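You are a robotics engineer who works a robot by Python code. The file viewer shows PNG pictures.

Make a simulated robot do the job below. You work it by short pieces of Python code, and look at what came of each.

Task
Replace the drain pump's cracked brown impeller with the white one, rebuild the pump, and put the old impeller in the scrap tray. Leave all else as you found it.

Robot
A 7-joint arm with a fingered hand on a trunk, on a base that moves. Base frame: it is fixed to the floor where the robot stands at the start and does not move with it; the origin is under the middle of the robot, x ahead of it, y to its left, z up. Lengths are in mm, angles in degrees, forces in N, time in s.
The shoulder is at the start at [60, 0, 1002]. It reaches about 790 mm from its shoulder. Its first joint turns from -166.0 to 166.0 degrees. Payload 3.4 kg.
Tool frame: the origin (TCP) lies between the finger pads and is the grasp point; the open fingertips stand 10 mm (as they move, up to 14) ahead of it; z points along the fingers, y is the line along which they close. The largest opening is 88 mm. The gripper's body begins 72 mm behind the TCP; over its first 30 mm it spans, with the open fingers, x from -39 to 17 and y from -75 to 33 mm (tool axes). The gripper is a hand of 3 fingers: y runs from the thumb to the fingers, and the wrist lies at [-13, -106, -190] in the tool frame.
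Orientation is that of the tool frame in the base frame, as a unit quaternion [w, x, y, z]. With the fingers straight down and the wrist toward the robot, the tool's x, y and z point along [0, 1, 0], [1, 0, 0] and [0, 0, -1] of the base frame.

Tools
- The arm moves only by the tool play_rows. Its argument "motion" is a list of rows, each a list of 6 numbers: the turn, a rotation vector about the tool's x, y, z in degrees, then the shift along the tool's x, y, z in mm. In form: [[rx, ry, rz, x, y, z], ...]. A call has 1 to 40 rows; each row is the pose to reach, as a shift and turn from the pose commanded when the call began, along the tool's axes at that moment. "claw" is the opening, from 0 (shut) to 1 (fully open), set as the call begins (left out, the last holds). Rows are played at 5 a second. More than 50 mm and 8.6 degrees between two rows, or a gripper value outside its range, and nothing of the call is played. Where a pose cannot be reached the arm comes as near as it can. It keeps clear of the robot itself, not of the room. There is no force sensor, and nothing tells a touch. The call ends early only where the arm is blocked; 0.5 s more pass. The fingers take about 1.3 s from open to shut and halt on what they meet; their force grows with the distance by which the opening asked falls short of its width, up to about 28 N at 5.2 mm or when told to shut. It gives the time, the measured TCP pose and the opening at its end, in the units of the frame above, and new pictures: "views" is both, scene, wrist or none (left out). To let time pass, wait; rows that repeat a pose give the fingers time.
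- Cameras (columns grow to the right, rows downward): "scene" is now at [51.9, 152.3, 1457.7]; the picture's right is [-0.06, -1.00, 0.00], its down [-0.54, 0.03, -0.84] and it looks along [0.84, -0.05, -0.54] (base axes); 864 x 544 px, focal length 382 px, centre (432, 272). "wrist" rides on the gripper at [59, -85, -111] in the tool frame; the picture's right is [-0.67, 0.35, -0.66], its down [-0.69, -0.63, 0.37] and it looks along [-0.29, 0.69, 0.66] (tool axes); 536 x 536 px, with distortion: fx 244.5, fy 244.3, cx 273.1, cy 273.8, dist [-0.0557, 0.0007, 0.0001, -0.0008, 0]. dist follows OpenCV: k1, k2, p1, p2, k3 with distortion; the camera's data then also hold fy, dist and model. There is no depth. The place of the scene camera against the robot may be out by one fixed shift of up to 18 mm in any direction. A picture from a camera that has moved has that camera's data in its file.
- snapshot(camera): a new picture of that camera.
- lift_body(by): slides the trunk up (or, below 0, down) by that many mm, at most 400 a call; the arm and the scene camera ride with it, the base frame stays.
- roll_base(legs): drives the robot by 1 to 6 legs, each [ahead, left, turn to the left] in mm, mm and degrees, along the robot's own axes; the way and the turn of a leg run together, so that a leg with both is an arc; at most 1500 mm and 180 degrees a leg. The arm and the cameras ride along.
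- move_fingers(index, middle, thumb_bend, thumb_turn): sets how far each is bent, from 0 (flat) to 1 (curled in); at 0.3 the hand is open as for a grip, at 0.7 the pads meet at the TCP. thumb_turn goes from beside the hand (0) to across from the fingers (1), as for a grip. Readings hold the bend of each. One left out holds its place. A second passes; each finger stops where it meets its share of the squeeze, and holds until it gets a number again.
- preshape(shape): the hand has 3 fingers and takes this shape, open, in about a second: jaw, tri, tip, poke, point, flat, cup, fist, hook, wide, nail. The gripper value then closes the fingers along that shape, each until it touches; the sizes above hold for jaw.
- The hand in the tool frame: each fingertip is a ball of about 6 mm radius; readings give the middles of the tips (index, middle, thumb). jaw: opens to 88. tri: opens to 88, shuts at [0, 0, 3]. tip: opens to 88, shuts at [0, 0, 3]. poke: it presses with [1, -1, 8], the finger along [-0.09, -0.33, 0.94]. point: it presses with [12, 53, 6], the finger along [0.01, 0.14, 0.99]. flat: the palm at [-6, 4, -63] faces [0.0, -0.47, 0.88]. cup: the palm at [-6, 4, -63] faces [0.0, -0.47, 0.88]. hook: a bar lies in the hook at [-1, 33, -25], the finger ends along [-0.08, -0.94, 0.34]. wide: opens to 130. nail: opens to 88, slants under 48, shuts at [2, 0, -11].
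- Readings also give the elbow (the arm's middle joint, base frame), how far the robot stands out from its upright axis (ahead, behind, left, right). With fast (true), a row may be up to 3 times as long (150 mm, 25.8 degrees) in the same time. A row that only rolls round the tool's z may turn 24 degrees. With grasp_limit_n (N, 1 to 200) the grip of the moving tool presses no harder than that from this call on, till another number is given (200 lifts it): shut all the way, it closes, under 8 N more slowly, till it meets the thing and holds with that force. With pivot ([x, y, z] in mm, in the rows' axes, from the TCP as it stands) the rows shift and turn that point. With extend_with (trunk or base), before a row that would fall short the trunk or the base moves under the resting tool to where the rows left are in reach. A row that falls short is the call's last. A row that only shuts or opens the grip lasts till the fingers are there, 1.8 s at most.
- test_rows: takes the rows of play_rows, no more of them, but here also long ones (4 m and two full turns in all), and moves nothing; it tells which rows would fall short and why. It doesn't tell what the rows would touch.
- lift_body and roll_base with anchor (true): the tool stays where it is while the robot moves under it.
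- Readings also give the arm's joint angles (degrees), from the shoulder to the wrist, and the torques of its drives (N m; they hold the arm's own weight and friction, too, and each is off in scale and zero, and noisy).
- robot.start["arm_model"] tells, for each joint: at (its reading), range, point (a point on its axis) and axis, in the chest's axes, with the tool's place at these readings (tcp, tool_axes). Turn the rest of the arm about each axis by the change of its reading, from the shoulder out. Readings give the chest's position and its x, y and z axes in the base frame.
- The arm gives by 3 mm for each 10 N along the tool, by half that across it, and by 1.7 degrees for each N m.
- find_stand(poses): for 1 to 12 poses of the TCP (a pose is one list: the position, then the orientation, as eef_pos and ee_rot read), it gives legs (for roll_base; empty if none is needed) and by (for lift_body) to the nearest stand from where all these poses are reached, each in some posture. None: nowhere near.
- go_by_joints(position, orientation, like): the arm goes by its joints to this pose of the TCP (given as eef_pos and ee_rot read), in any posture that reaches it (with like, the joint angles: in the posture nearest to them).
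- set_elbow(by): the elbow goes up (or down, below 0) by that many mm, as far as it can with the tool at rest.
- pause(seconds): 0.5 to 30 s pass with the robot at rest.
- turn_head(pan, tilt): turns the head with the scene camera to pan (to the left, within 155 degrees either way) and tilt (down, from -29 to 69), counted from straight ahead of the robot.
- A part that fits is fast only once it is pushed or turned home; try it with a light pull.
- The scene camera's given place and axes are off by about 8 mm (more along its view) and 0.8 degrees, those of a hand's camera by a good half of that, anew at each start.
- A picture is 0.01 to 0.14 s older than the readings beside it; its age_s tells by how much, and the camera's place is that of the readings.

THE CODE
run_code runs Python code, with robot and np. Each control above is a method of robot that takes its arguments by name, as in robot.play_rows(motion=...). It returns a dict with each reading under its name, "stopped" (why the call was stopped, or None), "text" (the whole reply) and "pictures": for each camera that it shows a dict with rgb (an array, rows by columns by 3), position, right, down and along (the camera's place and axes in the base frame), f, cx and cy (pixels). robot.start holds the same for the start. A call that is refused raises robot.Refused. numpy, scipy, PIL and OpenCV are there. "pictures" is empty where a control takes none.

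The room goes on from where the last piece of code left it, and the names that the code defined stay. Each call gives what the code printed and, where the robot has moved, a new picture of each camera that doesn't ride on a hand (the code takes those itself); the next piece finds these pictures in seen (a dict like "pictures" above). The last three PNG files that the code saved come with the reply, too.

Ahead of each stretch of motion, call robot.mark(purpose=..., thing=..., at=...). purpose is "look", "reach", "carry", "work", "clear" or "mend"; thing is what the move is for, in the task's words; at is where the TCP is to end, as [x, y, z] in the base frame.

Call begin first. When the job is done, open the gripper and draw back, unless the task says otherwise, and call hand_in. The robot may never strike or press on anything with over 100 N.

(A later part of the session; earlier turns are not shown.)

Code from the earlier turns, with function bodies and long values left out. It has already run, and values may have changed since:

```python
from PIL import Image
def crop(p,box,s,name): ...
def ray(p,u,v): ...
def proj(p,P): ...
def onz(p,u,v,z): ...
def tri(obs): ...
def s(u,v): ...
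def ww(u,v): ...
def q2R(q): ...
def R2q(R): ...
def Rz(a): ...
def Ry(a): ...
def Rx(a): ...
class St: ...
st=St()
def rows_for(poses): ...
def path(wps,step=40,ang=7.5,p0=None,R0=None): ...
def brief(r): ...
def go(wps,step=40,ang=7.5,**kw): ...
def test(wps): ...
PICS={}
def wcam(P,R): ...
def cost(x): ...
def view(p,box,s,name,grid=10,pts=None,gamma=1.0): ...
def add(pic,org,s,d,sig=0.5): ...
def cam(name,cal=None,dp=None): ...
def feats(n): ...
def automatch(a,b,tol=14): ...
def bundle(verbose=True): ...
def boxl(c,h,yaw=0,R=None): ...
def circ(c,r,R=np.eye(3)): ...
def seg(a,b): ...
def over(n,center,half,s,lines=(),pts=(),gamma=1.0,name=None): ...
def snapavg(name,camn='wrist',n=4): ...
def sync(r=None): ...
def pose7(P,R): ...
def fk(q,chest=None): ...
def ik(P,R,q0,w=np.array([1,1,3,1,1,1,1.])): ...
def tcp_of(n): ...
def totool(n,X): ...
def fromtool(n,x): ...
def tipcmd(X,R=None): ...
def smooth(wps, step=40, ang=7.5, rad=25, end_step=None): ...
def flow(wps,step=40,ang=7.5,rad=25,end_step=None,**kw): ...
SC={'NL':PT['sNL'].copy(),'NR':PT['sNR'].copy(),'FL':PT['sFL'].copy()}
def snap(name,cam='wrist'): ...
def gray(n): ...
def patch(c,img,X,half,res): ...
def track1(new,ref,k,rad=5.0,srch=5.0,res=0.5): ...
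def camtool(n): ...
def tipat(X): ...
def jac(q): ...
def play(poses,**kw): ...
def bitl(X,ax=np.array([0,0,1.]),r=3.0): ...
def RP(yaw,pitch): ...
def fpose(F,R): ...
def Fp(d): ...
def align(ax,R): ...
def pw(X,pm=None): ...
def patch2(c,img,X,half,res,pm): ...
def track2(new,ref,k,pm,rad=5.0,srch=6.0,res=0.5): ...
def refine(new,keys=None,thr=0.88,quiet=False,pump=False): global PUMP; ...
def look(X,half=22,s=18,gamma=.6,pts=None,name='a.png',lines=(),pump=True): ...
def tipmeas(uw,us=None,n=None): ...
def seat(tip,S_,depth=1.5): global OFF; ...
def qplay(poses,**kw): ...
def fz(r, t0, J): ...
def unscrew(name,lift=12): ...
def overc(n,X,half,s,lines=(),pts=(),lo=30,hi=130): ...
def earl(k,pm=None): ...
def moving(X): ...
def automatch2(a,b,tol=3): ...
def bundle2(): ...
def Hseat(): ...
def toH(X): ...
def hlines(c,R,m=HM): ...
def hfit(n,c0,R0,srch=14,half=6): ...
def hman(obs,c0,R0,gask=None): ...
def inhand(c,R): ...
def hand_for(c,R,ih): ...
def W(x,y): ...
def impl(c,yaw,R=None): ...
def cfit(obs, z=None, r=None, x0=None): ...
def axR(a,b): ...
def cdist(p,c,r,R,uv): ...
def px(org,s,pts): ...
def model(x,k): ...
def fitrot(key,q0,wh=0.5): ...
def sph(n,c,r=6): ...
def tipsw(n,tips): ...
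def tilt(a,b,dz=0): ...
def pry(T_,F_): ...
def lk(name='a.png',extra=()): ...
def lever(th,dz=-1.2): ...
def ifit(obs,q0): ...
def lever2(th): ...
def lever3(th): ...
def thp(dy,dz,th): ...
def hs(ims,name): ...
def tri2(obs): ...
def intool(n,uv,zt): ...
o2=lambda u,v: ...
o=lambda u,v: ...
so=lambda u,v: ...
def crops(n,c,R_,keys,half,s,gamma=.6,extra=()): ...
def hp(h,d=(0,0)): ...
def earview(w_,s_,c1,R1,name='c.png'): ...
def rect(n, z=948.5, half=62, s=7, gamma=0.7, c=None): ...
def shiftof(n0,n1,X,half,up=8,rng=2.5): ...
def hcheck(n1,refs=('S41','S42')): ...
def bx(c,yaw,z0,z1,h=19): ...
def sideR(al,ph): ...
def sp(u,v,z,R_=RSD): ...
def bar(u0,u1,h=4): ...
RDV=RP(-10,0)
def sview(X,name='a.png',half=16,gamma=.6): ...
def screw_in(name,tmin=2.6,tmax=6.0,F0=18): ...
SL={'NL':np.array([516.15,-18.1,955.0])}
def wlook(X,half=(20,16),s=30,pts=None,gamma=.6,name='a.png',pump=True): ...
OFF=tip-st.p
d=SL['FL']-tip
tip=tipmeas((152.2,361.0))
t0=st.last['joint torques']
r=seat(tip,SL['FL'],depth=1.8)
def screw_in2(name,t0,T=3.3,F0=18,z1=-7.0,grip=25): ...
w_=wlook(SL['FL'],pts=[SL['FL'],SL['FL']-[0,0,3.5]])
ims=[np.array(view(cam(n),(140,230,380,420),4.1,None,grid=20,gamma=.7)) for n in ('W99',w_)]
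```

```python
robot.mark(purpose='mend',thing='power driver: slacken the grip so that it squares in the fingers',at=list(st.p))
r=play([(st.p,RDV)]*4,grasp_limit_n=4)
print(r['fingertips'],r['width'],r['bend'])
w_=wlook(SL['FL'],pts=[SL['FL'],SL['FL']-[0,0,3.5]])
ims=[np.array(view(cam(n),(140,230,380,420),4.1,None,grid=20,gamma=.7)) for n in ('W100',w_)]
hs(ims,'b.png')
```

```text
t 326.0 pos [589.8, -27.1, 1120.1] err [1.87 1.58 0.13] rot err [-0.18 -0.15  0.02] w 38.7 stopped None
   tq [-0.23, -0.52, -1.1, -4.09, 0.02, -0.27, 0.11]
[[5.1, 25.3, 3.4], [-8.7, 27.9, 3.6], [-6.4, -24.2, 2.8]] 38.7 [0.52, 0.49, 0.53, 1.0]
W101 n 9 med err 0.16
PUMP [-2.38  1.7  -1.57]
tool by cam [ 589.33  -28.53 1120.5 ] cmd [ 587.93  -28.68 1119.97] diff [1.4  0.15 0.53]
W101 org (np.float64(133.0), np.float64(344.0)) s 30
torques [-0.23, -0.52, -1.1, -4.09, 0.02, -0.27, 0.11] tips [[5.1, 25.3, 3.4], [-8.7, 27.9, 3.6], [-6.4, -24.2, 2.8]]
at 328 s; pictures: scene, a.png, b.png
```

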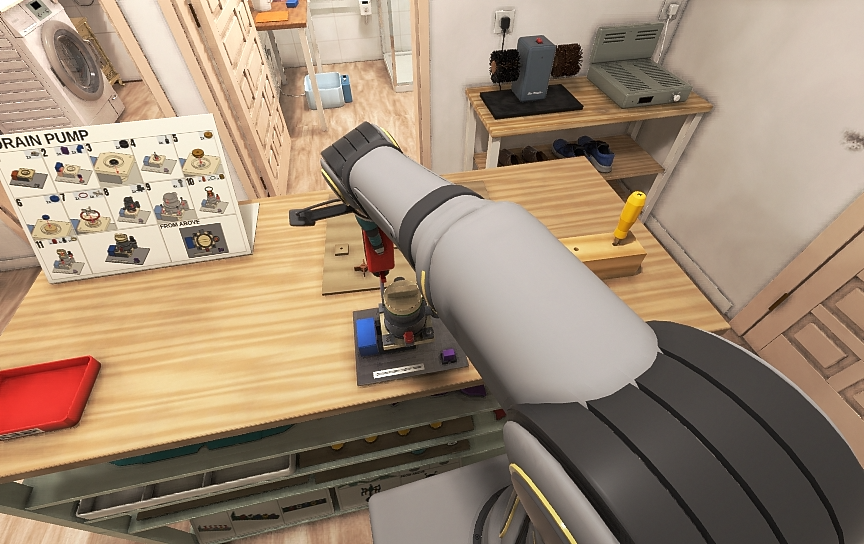

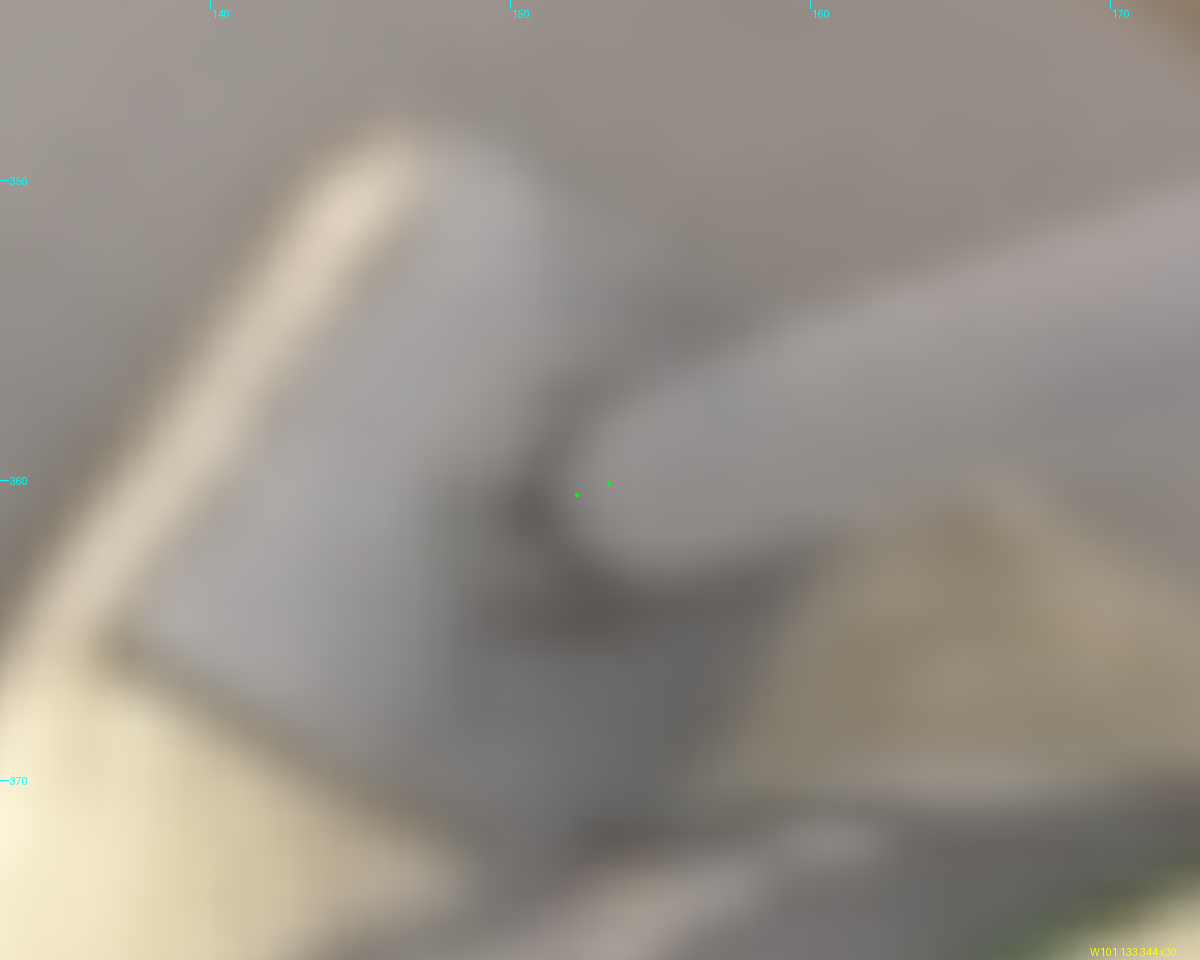

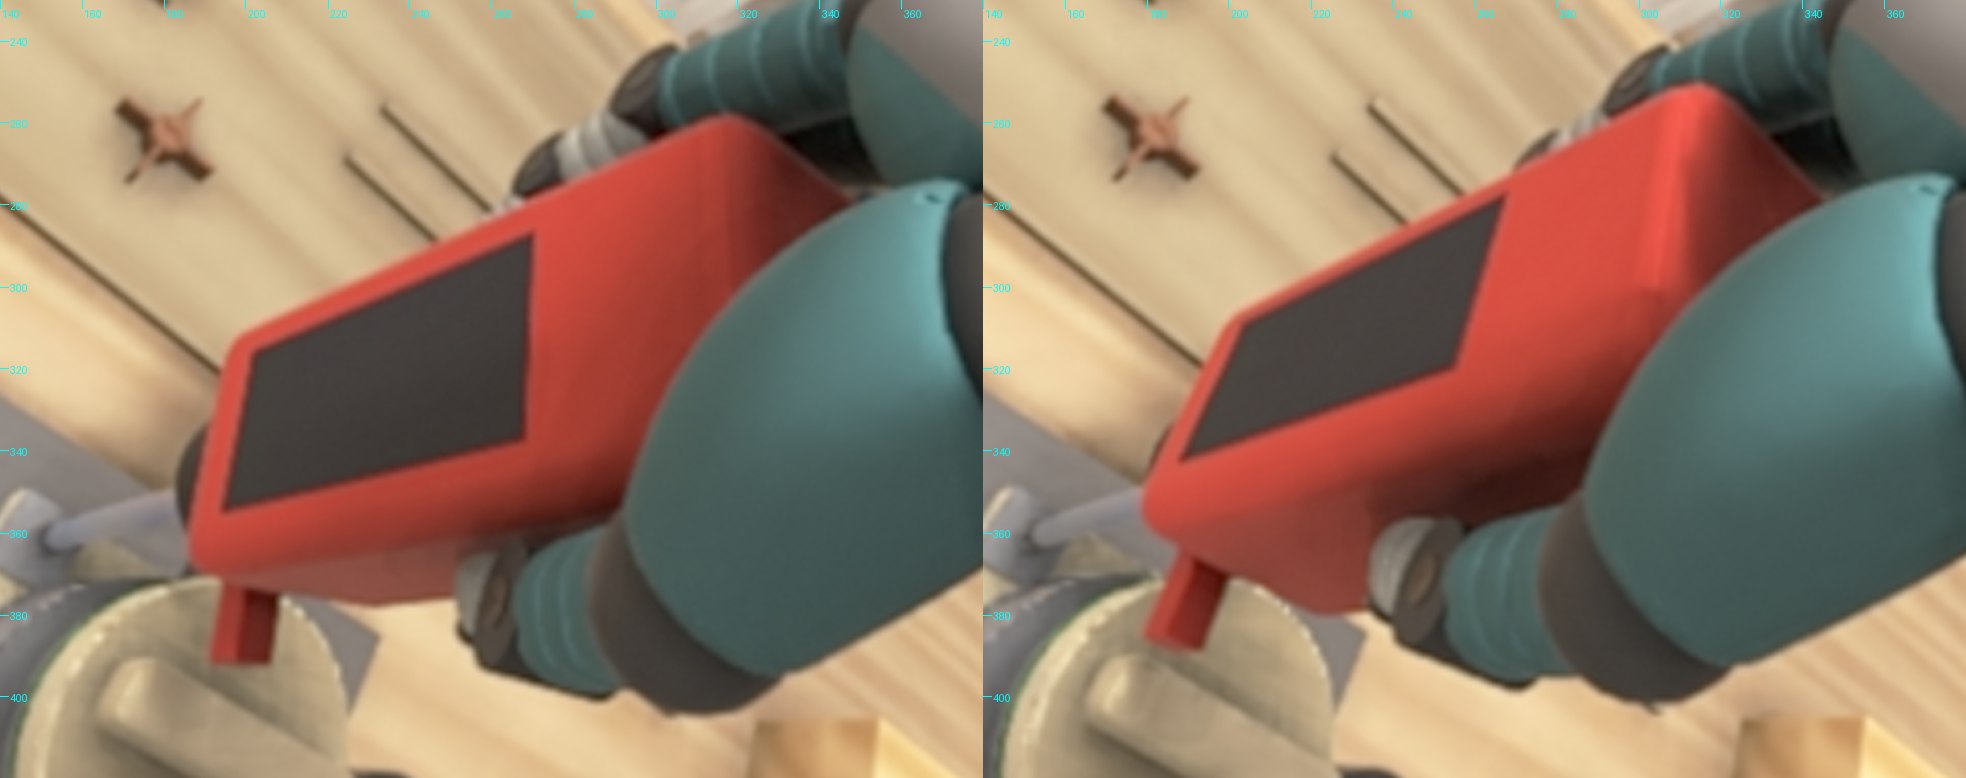

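```python
def screw_in2(name,t0,T=3.3,F0=17,z1=-6.5,grip=23,after=5):
    t0=np.array(t0); J=jac(st.last['joint angles']); Z0=st.p.copy(); R=st.R
    robot.mark(purpose='work',thing=name+': drive home',at=list(Z0-[0,0,4]))
    z=z1; r=qplay([(Z0+[0,0,a*z],R) for a in (0,.1,.4,.75,1)],grasp_limit_n=grip); hist=[]; T0=r['clock']
    for i in range(10):
        F=fz(r,t0,J); hist.append(z+F/2.3)
        print(r['clock'],'cmd',round(z,1),'meas',r['eef_pos'],'F',round(F,1),'free z',round(hist[-1],1),'tq7',r['joint torques'][6],r['fingertips'],r['width'])
        if r['clock']-T0>T-0.4 or r['fingertips'][2][0]<-20 or (i>0 and F<6): break
        z+=np.clip((F-F0)/2.3-0.8,-2.0,3)
        r=qplay([(Z0+[0,0,z],R)]*3)
    zf=hist[-1]; qplay([(Z0+[0,0,a],R) for a in (zf-3,zf-0.8)]); return Z0,zf
Z0,zf=screw_in2('far left screw',[0.2,-1.6,-1.5,-5.95,-0.2,-0.72,0.11],T=3.0)
r=qplay([(st.p,RDV)]*2,grasp_limit_n=5); print(r['fingertips'])
w_=wlook(SL['FL'],pts=[SL['FL'],SL['FL']-[0,0,3.5]])
ims=[np.array(view(cam(n),(140,230,380,420),4.1,None,grid=20,gamma=.7)) for n in ('W101',w_)]
hs(ims,'b.png')
```

```text
329.5 cmd -6.5 meas [591.8, -28.2, 1116.9] F 12.1 free z -1.3 tq7 0.04 [[7.8, 22.0, 3.2], [-7.0, 29.0, 4.2], [-18.2, -20.6, -0.8]] 31.6
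330.5 cmd -8.5 meas [590.8, -28.3, 1115.2] F 13.8 free z -2.5 tq7 0.04 [[6.8, 21.3, 2.1], [-7.0, 29.0, 4.2], [-18.2, -20.6, -0.8]] 31.6
332.0 cmd -10.5 meas [589.8, -30.2, 1116.6] F 18.1 free z -2.6 tq7 0.07 [[6.9, 22.3, 2.4], [-7.0, 29.0, 4.2], [-16.0, -20.8, -0.2]] 31.3
333.1 cmd -10.8 meas [590.4, -31.1, 1116.4] F 15.8 free z -4.0 tq7 0.15 [[6.9, 22.3, 2.4], [-7.4, 28.6, 4.1], [-15.0, -21.0, 0.8]] 31.3
[[6.6, 23.6, 2.7], [-7.4, 28.6, 4.1], [-12.3, -23.0, 1.1]]
W102 n 10 med err 0.22
PUMP [-2.33  2.   -1.56]
tool by cam [ 589.54  -28.62 1115.99] cmd [ 587.93  -28.68 1115.22] diff [1.61 0.06 0.77]
W102 org (np.float64(134.0), np.float64(344.0)) s 30
torques [0.0, -0.34, -1.26, -4.66, 0.08, -0.11, 0.23] tips [[6.6, 23.6, 2.7], [-7.4, 28.6, 4.1], [-12.3, -23.0, 1.1]]
at 336 s; pictures: scene, a.png, b.png
```

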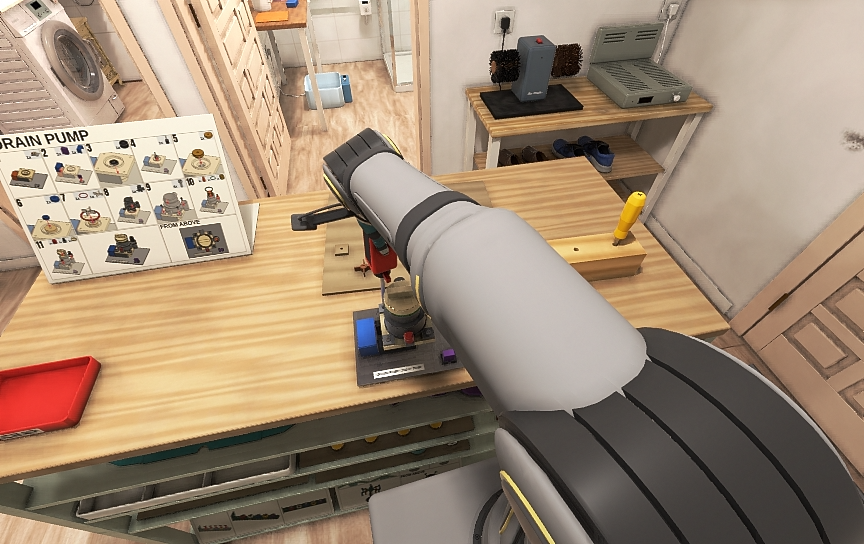

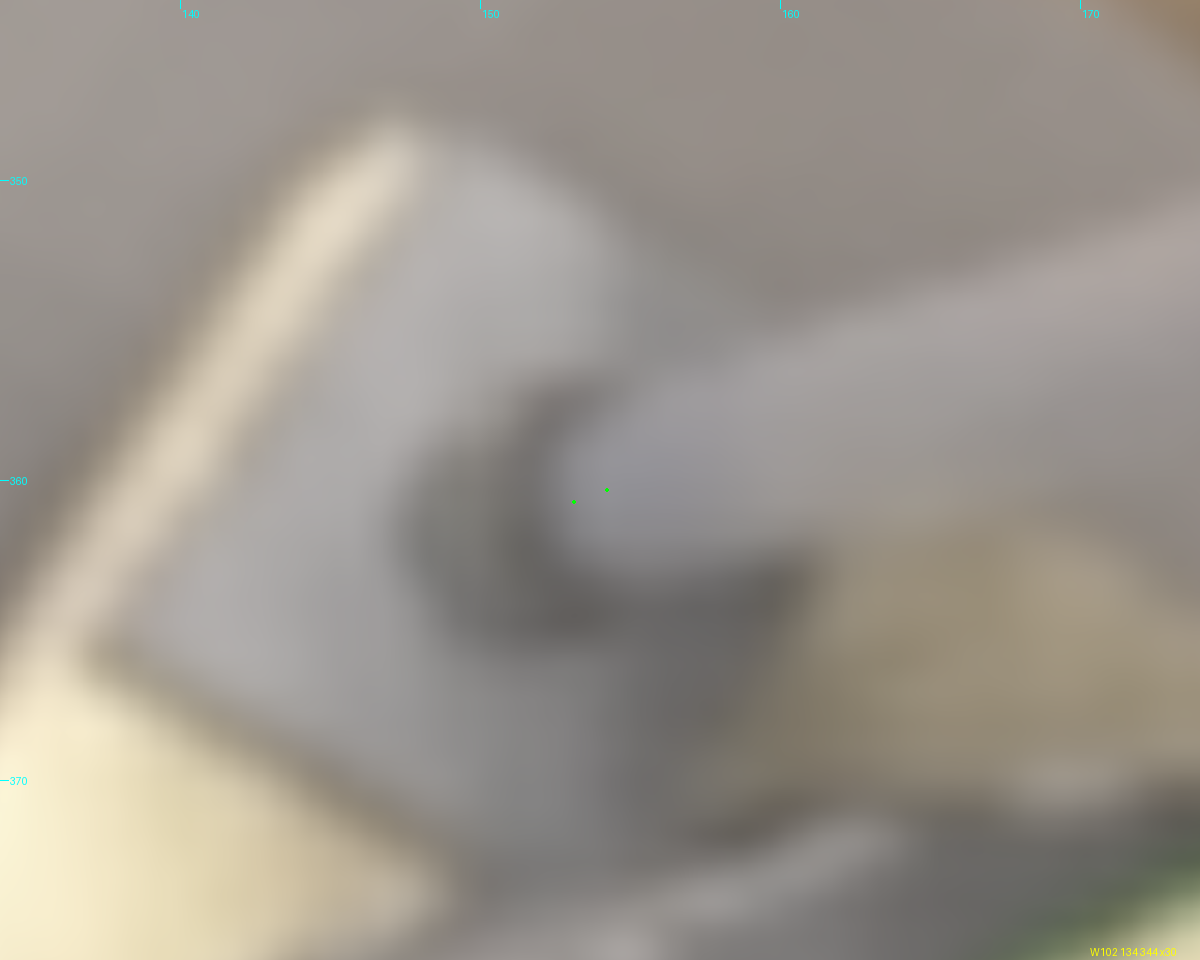

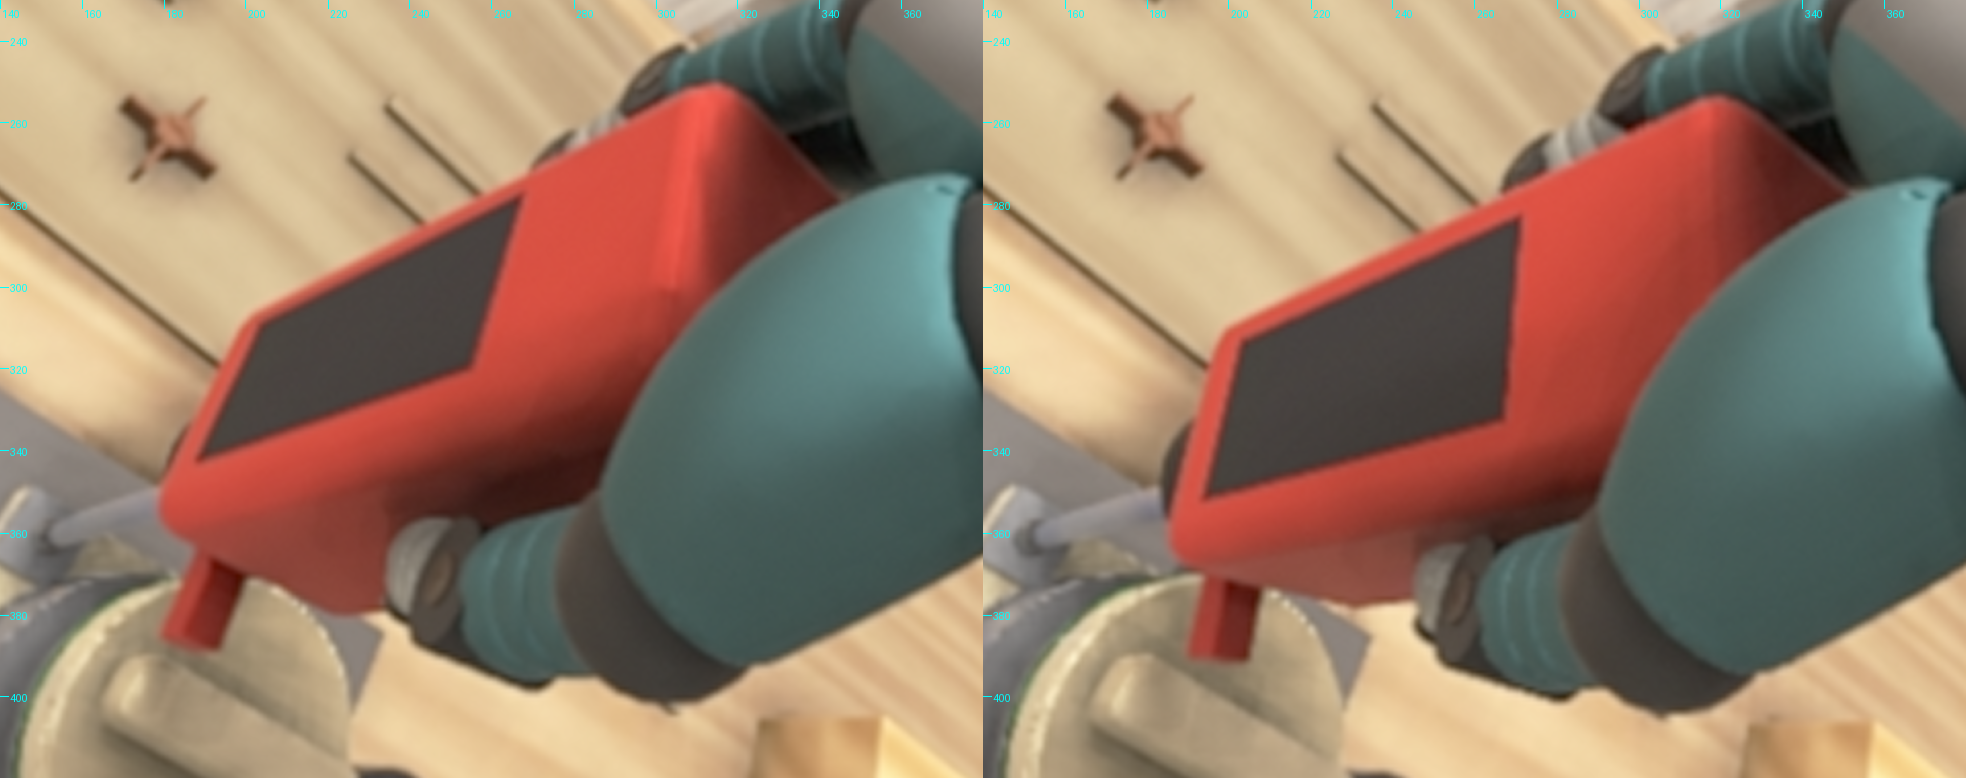

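```python
TZ=166.5; R35=RP(35,0); OFF=np.array([-4.8,2.1,-167.0])
SL['FR']=np.r_[pw(SC['FR'])[:2],955.0]; print(SL['FR'])
tgt=tipat(SL['FR']+[1,-1,12]); p0=st.p.copy(); zt=1018+167
wps=[(p0+[0,0,14],RDV),(np.r_[p0[:2]+[1,0],zt],RP(0,0)),(np.r_[tgt[:2]+[1,0],zt],RP(28,0)),(tgt+[0,0,14],R35),(tgt,R35)]
r=test(wps)
```

```text
[579.53 -92.48 955.  ]
every row is in reach
fingertips at the last pose, as now bent (base frame): [[603.0, -77.0, 1131.0], [615.0, -85.0, 1130.0], [575.0, -118.0, 1133.0]]
at 336 s; pictures: scene
```

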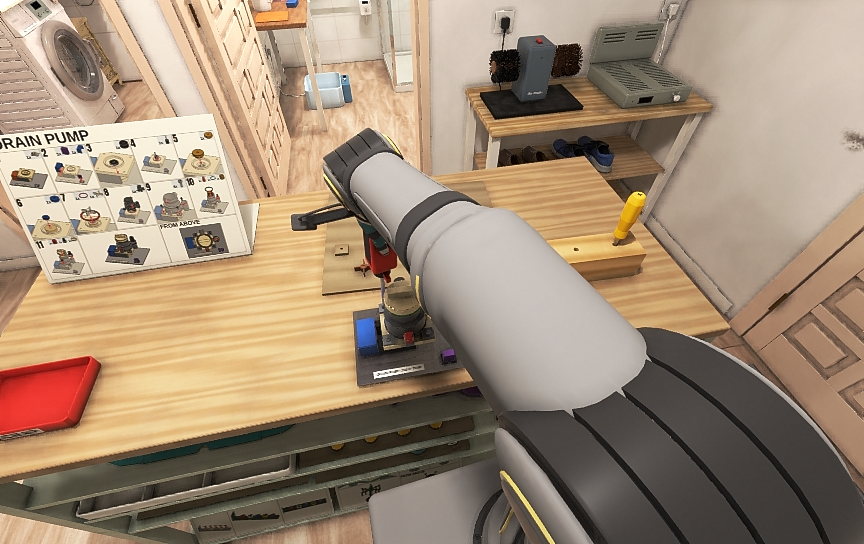

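```python
zt=1022+167
wps=[(p0+[0,0,14],RDV),(np.r_[p0[:2]+[3,0],zt],RP(-2,0)),(np.r_[599,-61,zt+2],RP(14,0)),(np.r_[tgt[:2]+[3,0],zt],RP(28,0)),(tgt+[0,0,14],R35),(tgt,R35)]
robot.mark(purpose='carry',thing='power driver to the far right screw',at=list(tgt))
P=smooth(wps,22,6,16,5)
r=play([(p0,RDV),(p0+[0,0,1],RDV)]+P,grasp_limit_n=12)
print(r['fingertips'],r['width'])
w_,s_=sview(SL['FR']+[0,0,6])
ims=[np.array(view(cam(n),(120,230,360,420),4.1,None,grid=20,gamma=.7)) for n in ('W102',w_)]
hs(ims,'b.png')
```

```text
t 339.5 pos [587.8, -95.7, 1133.1] err [ 2.47 -0.12 -0.9 ] rot err [-0.26  0.   -0.03] w 34.4 stopped None
   tq [-0.39, -5.34, -0.35, -5.91, 0.64, -0.39, 0.12]
[[6.0, 23.7, 4.5], [-8.4, 28.1, 4.7], [-10.9, -23.3, 0.5]] 34.4
S103 n 13 med err 0.16
PUMP [-2.41  1.39 -1.36]
W103 n 11 med err 0.1
tool by cam [ 586.7   -94.47 1133.21] cmd [ 585.33  -95.58 1134.  ] diff [ 1.37  1.12 -0.79]
W103 org (np.float64(134.0), np.float64(345.0)) s 8
S103 org (np.float64(405.0), np.float64(281.0)) s 8
torques [-0.39, -5.34, -0.35, -5.91, 0.64, -0.39, 0.12] tips [[6.0, 23.7, 4.5], [-8.4, 28.1, 4.7], [-10.9, -23.3, 0.5]]
W103 org (np.float64(134.0), np.float64(345.0)) s 30.0
S103 org (np.float64(411.4), np.float64(287.4)) s 50.0
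at 339 s; pictures: scene, a.png, b.png
```

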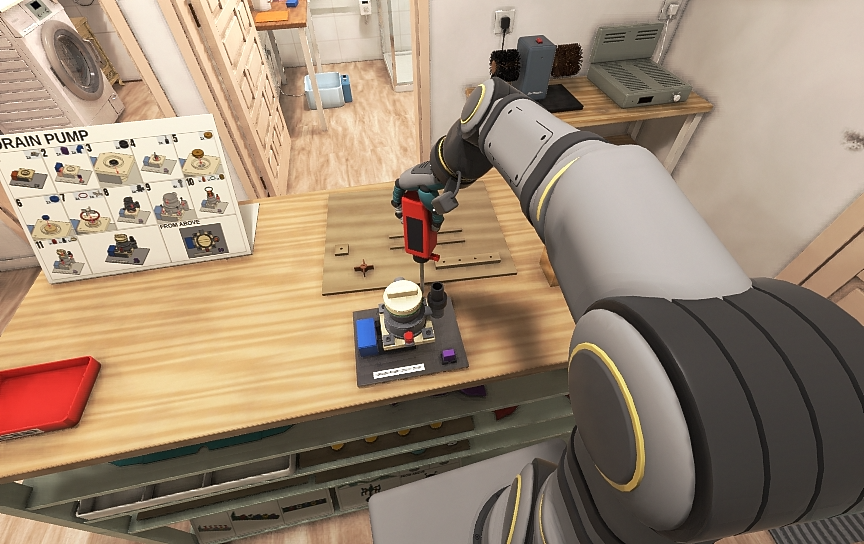

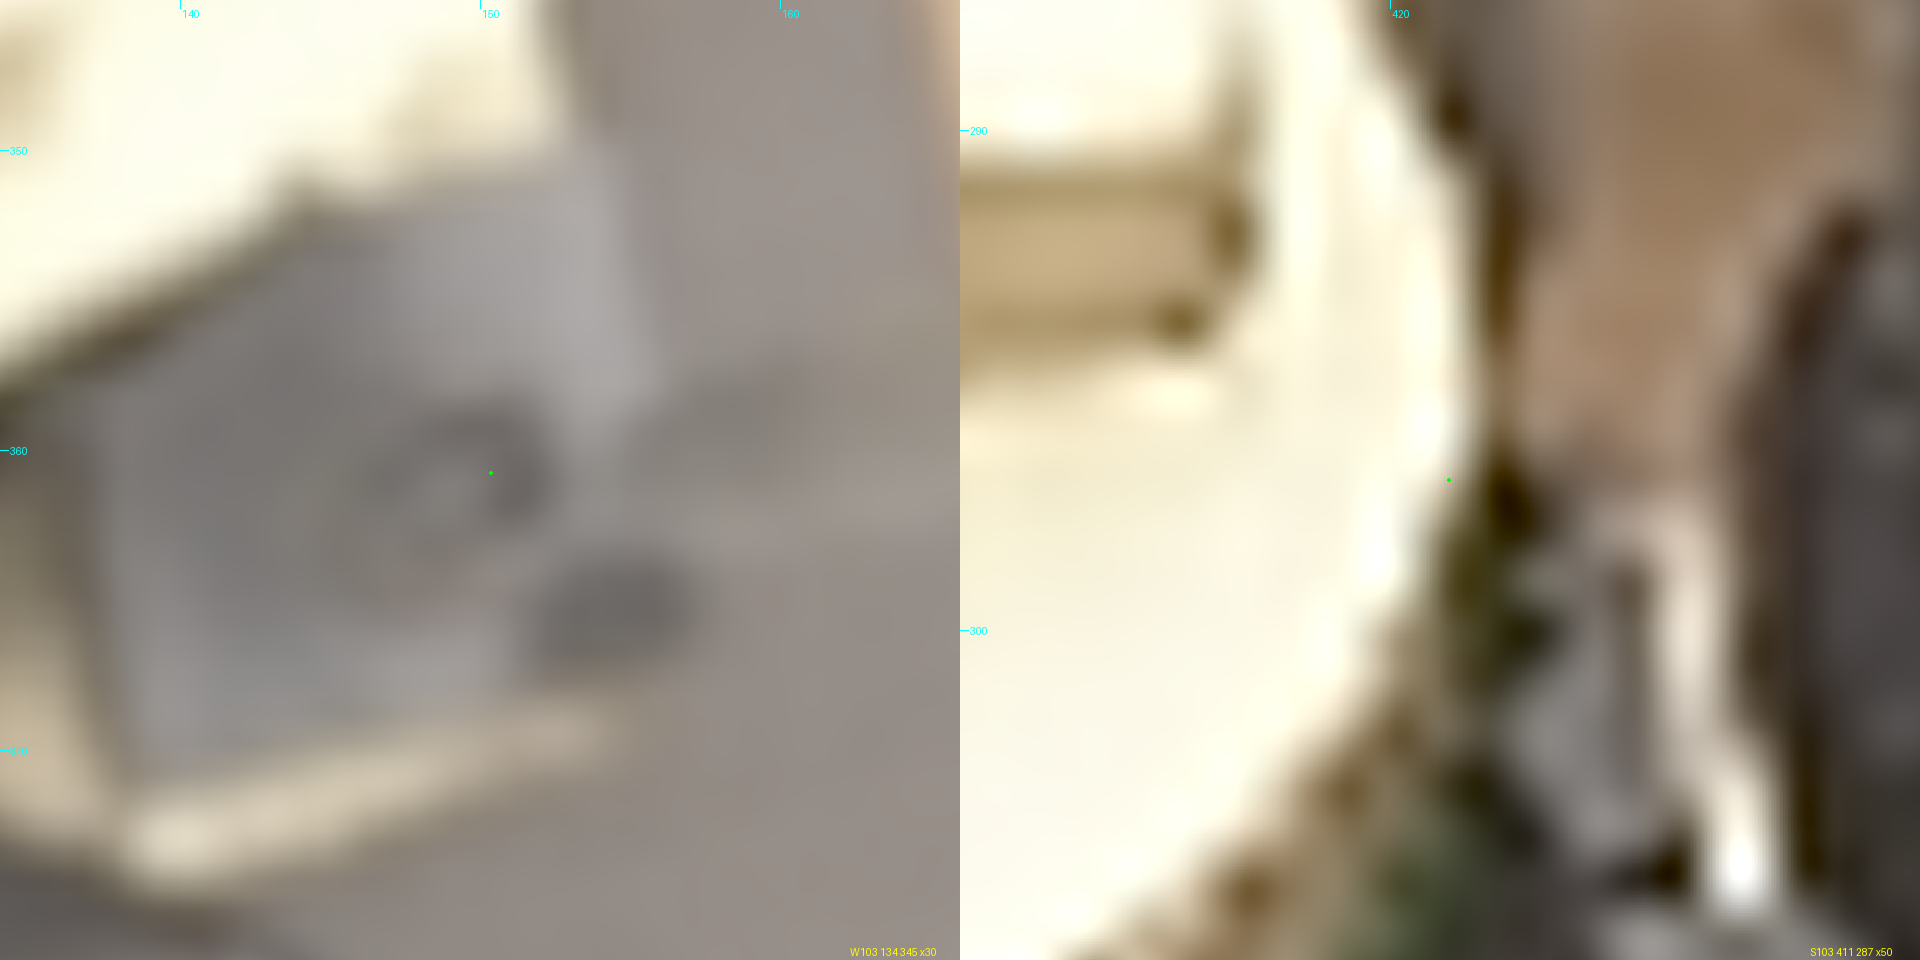

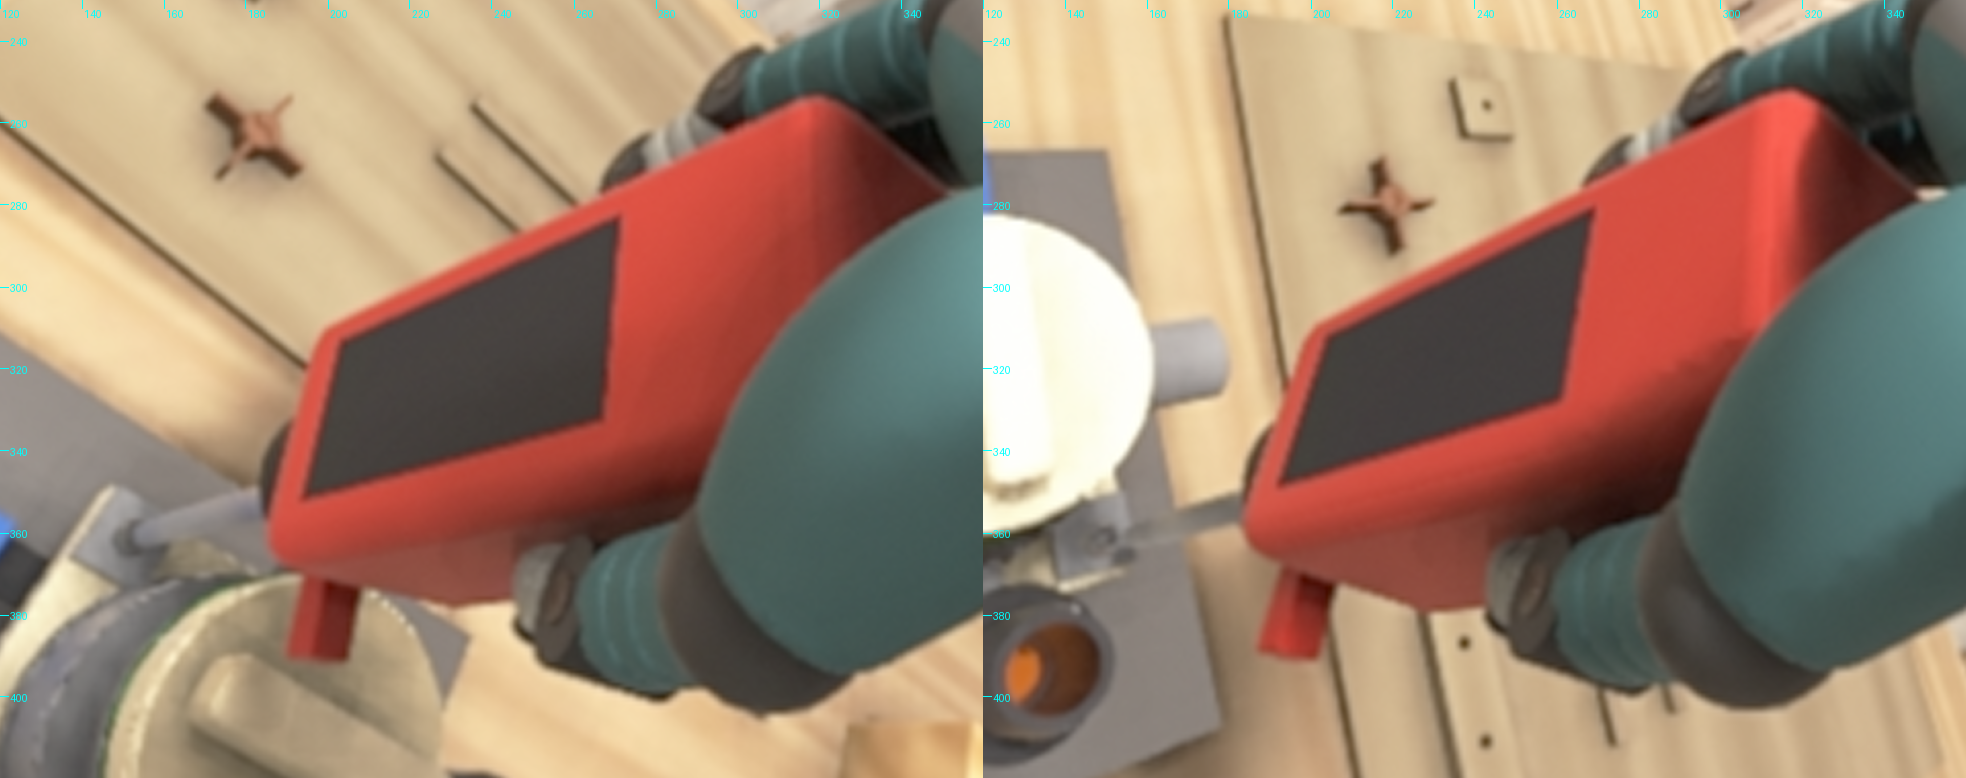

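```python
def stretch(n,box,s,lo,hi,pts=None):
    p=dict(cam(n)); p['rgb']=np.clip((np.asarray(p['rgb'],float)-lo)/(hi-lo),0,1)*255
    return np.array(view(p,box,s,None,grid=5,pts=None if pts is None else proj(cam(n),pts)))
snapavg('tmp',n=12); PICS['W103']['rgb']=(PICS['tmp']['rgb']*3+PICS['W103']['rgb'])/4
print(np.asarray(PICS['W103']['rgb'])[355:367,146:160].mean(2).round())
Image.fromarray(stretch('W103',(136,346,186,374),32,55,135,pts=[SL['FR'],SL['FR']+[0,0,11.5]])).save('a.png')
Image.fromarray(stretch('S103',(408,255,440,305),22,0,230,pts=[SL['FR']+[0,0,z] for z in (0,11.5,30,50,70)])).save('b.png')
```

```text
[[ 79.  89.  98. 104. 108. 113. 118. 125. 124. 112.  99.  95.  97.  98.]
 [ 79.  87.  94.  99. 105. 109. 116. 122. 123. 115. 101.  96.  96.  96.]
 [ 76.  81.  88.  96. 101. 103. 110. 118. 122. 118. 104.  94.  91.  89.]
 [ 70.  73.  79.  86.  86.  85.  96. 112. 120. 115.  99.  84.  80.  80.]
 [ 70.  71.  67.  62.  61.  64.  79. 102. 109.  95.  83.  79.  78.  79.]
 [ 68.  65.  64.  64.  63.  59.  68.  90.  97.  86.  81.  82.  82.  82.]
 [ 64.  62.  69.  75.  69.  56.  60.  82.  90.  85.  84.  86.  87.  87.]
 [ 68.  69.  72.  74.  67.  57.  66.  85.  92.  89.  89.  93.  96.  96.]
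 [ 71.  73.  70.  71.  73.  76.  80.  83.  83.  82.  85.  93.  99. 100.]
 [ 71.  75.  73.  75.  83.  87.  82.  71.  65.  63.  64.  78.  89.  92.]
 [ 75.  76.  78.  83.  86.  81.  69.  59.  57.  56.  57.  70.  84.  89.]
 [ 87.  88.  92.  96.  97.  85.  67.  58.  58.  58.  60.  71.  83.  89.]]
at 339 s; pictures: a.png, b.png
```

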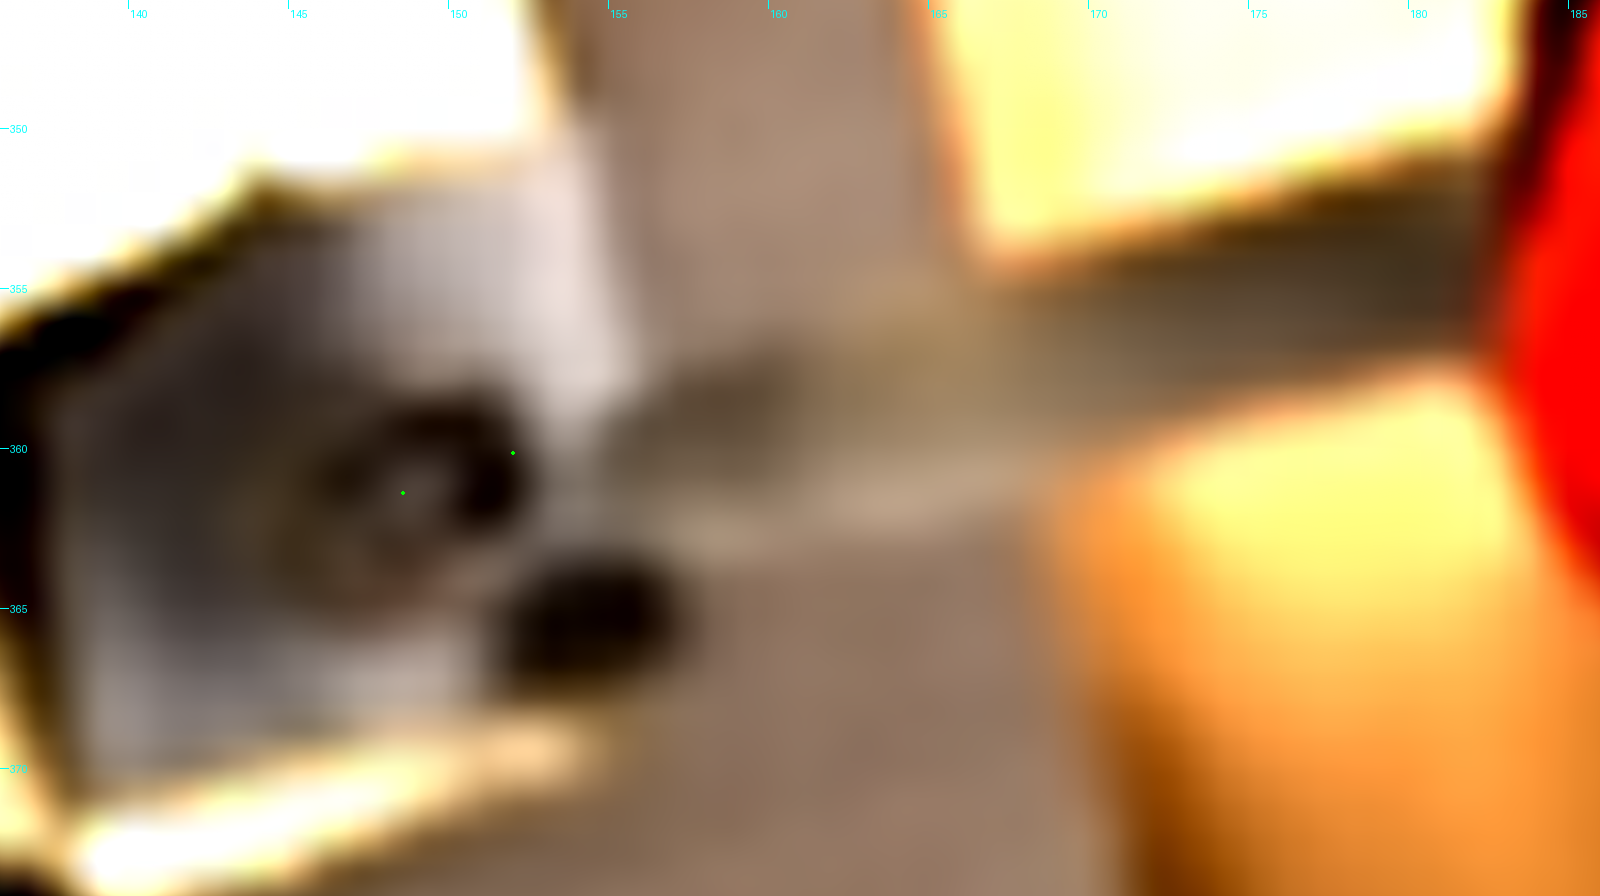

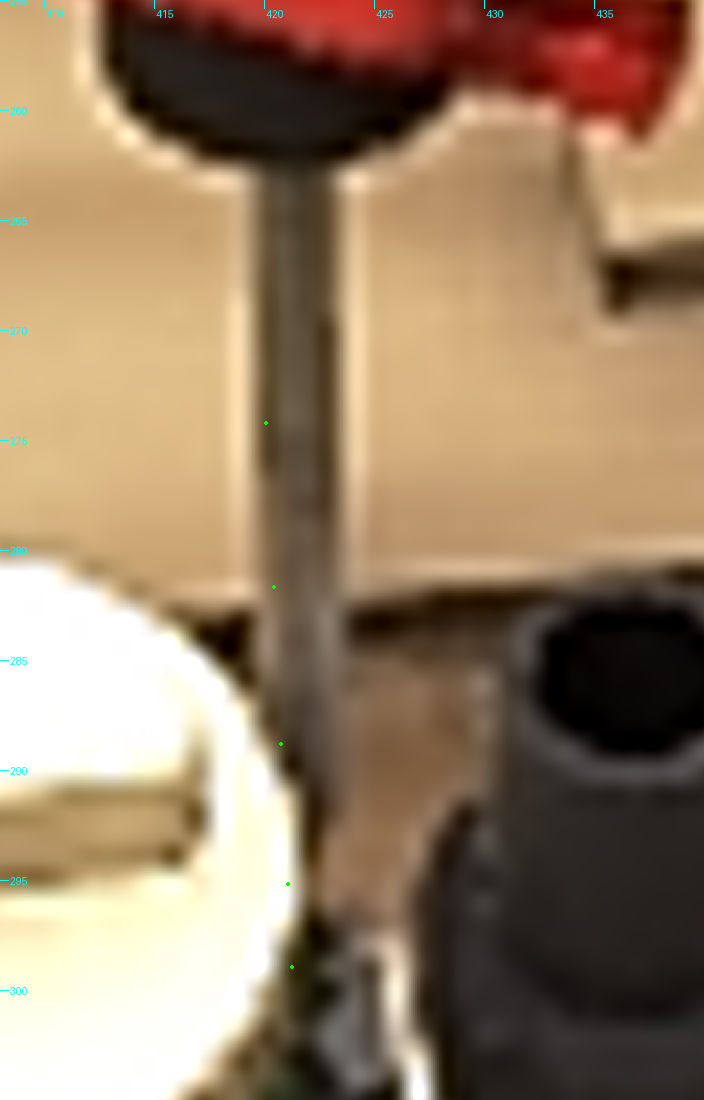

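```python
h=onz(cam('W103'),149.2,361.2,955); print(h,pw(SC['FR']))
tip=tipmeas((153.7,361.4)); print(SL['FR']-tip, proj(cam('S103'),tip))
SL['FR']=np.r_[(h[:2]*2+SL['FR'][:2])/3,955]
OFF=tip-st.p; d=SL['FR']-tip; print(OFF,d)
robot.mark(purpose='carry',thing='power driver bit into the far right screw',at=list(tipat(SL['FR']+[0,0,-1.5])))
r=play([(tipat(SL['FR']+[-d[0]*.4,-d[1]*.4,8.5]),R35),(tipat(SL['FR']+[0,0,5.3]),R35),(tipat(SL['FR']+[0,0,3.5]),R35)])
w_=wlook(SL['FR'],name=None); snapavg('S104','scene'); refine('S104',quiet=True)
Image.fromarray(stretch(w_,(136,346,186,374),32,45,150,pts=[SL['FR'],SL['FR']+[0,0,3.5]])).save('a.png')
Image.fromarray(stretch('S104',(408,255,440,305),22,0,230,pts=[SL['FR']+[0,0,z] for z in (0,11.5,30,50,70)])).save('b.png')
```

```text
[580.15 -92.48 955.  ] [579.58 -92.98 950.81]
tip [580.55 -94.24 967.1 ]
[ -1.02   1.76 -12.1 ] [421.89 294.32]
[  -4.78    1.34 -166.9 ] [ -0.6    1.76 -12.1 ]
t 340.4 pos [586.4, -93.7, 1126.8] err [1.67 0.13 1.4 ] rot err [-0.15 -0.05  0.08] w 34.4 stopped None
   tq [-0.19, -5.09, -0.57, -5.76, 0.74, -0.41, 0.07]
W104 n 11 med err 0.14
PUMP [-2.16  1.87 -1.47]
tool by cam [ 586.21  -92.73 1125.83] cmd [ 584.73  -93.83 1125.4 ] diff [1.48 1.1  0.44]
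W104 org (np.float64(132.0), np.float64(346.0)) s 30
torques [-0.19, -5.09, -0.57, -5.76, 0.74, -0.41, 0.07] tips [[6.0, 23.7, 4.5], [-8.4, 28.1, 4.7], [-10.9, -23.3, 0.5]]
S104 n 13 med err 0.14
at 340 s; pictures: scene, a.png, b.png
```

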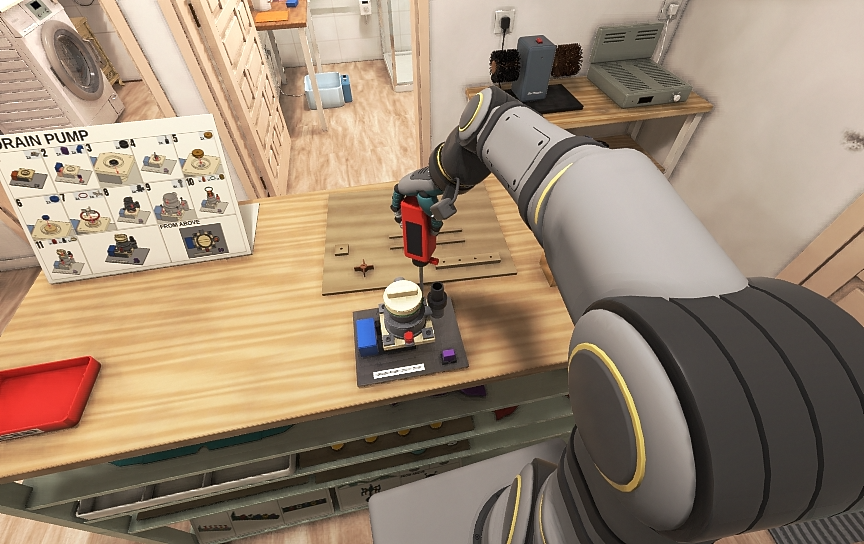

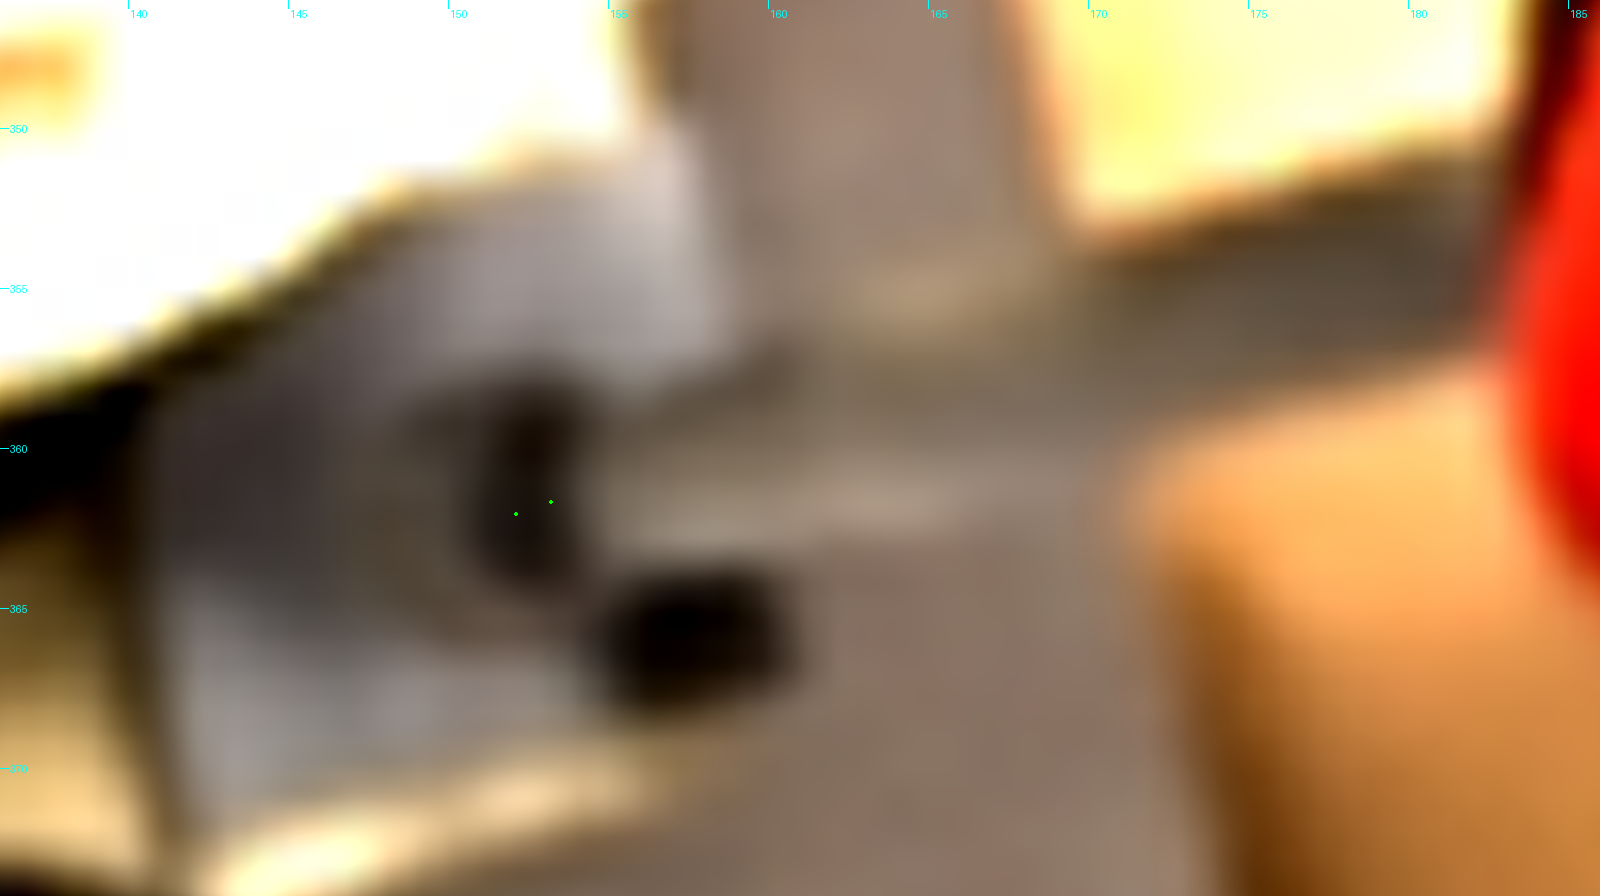

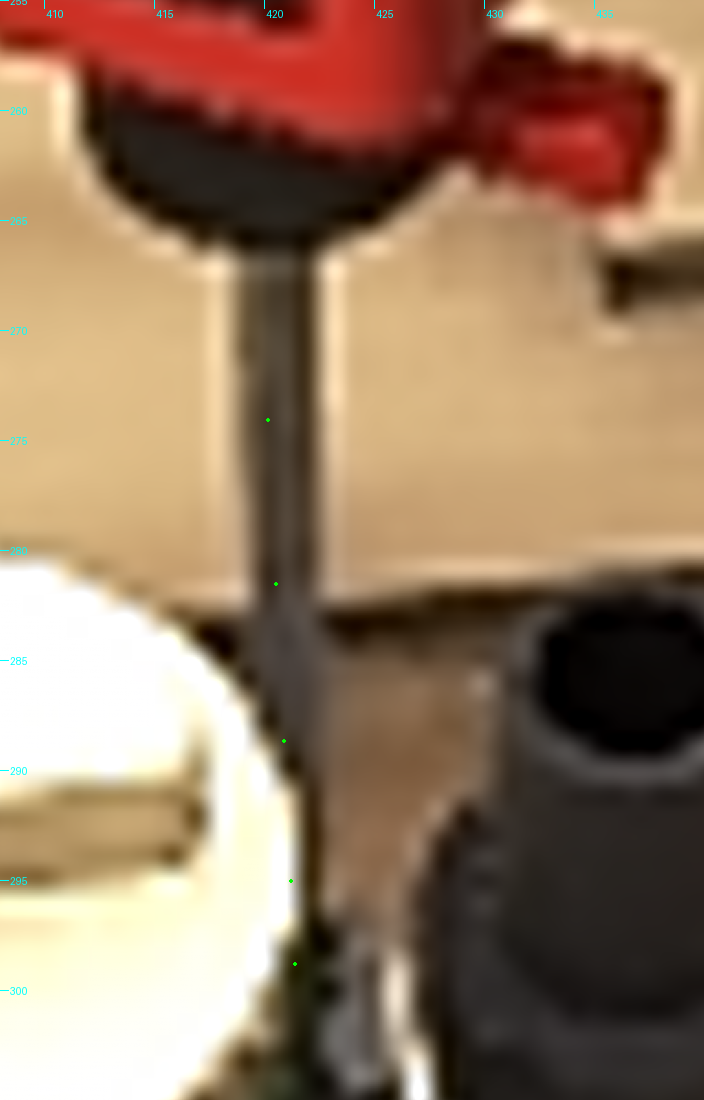

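```python
tip=tipmeas((154.5,361.4)); t0=st.last['joint torques']; SL['FR']=onz(cam('W104'),152.35,361.8,955); print(SL['FR'])
r=seat(tip,SL['FR'],depth=1.8)
print('F',fz(r,np.array(t0),jac(r['joint angles'])))
w_=wlook(SL['FR'],name=None)
Image.fromarray(stretch(w_,(136,346,186,374),32,45,150,pts=[SL['FR'],SL['FR']-[0,0,3.5]])).save('a.png')
```

```text
tip [581.03 -92.65 959.11]
[580.23 -92.3  955.  ]
corr [-0.8   0.35] h 4.114746657038268
t 341.7 pos [584.6, -92.9, 1122.3] err [0.68 0.58 2.82] rot err [-0.21 -0.15 -0.03] w 34.4 stopped None
   tq [-0.2, -3.57, -0.5, -3.76, 0.24, -0.04, 0.03]
F 5.284036978027367
W105 n 10 med err 0.13
PUMP [-2.01  1.76 -1.54]
tool by cam [ 585.09  -92.64 1121.33] cmd [ 583.92  -93.48 1119.48] diff [1.17 0.84 1.85]
W105 org (np.float64(135.0), np.float64(345.0)) s 30
torques [-0.2, -3.57, -0.5, -3.76, 0.24, -0.04, 0.03] tips [[6.0, 23.7, 4.5], [-8.4, 28.1, 4.7], [-10.9, -23.3, 0.5]]
at 342 s; pictures: scene, a.png
```

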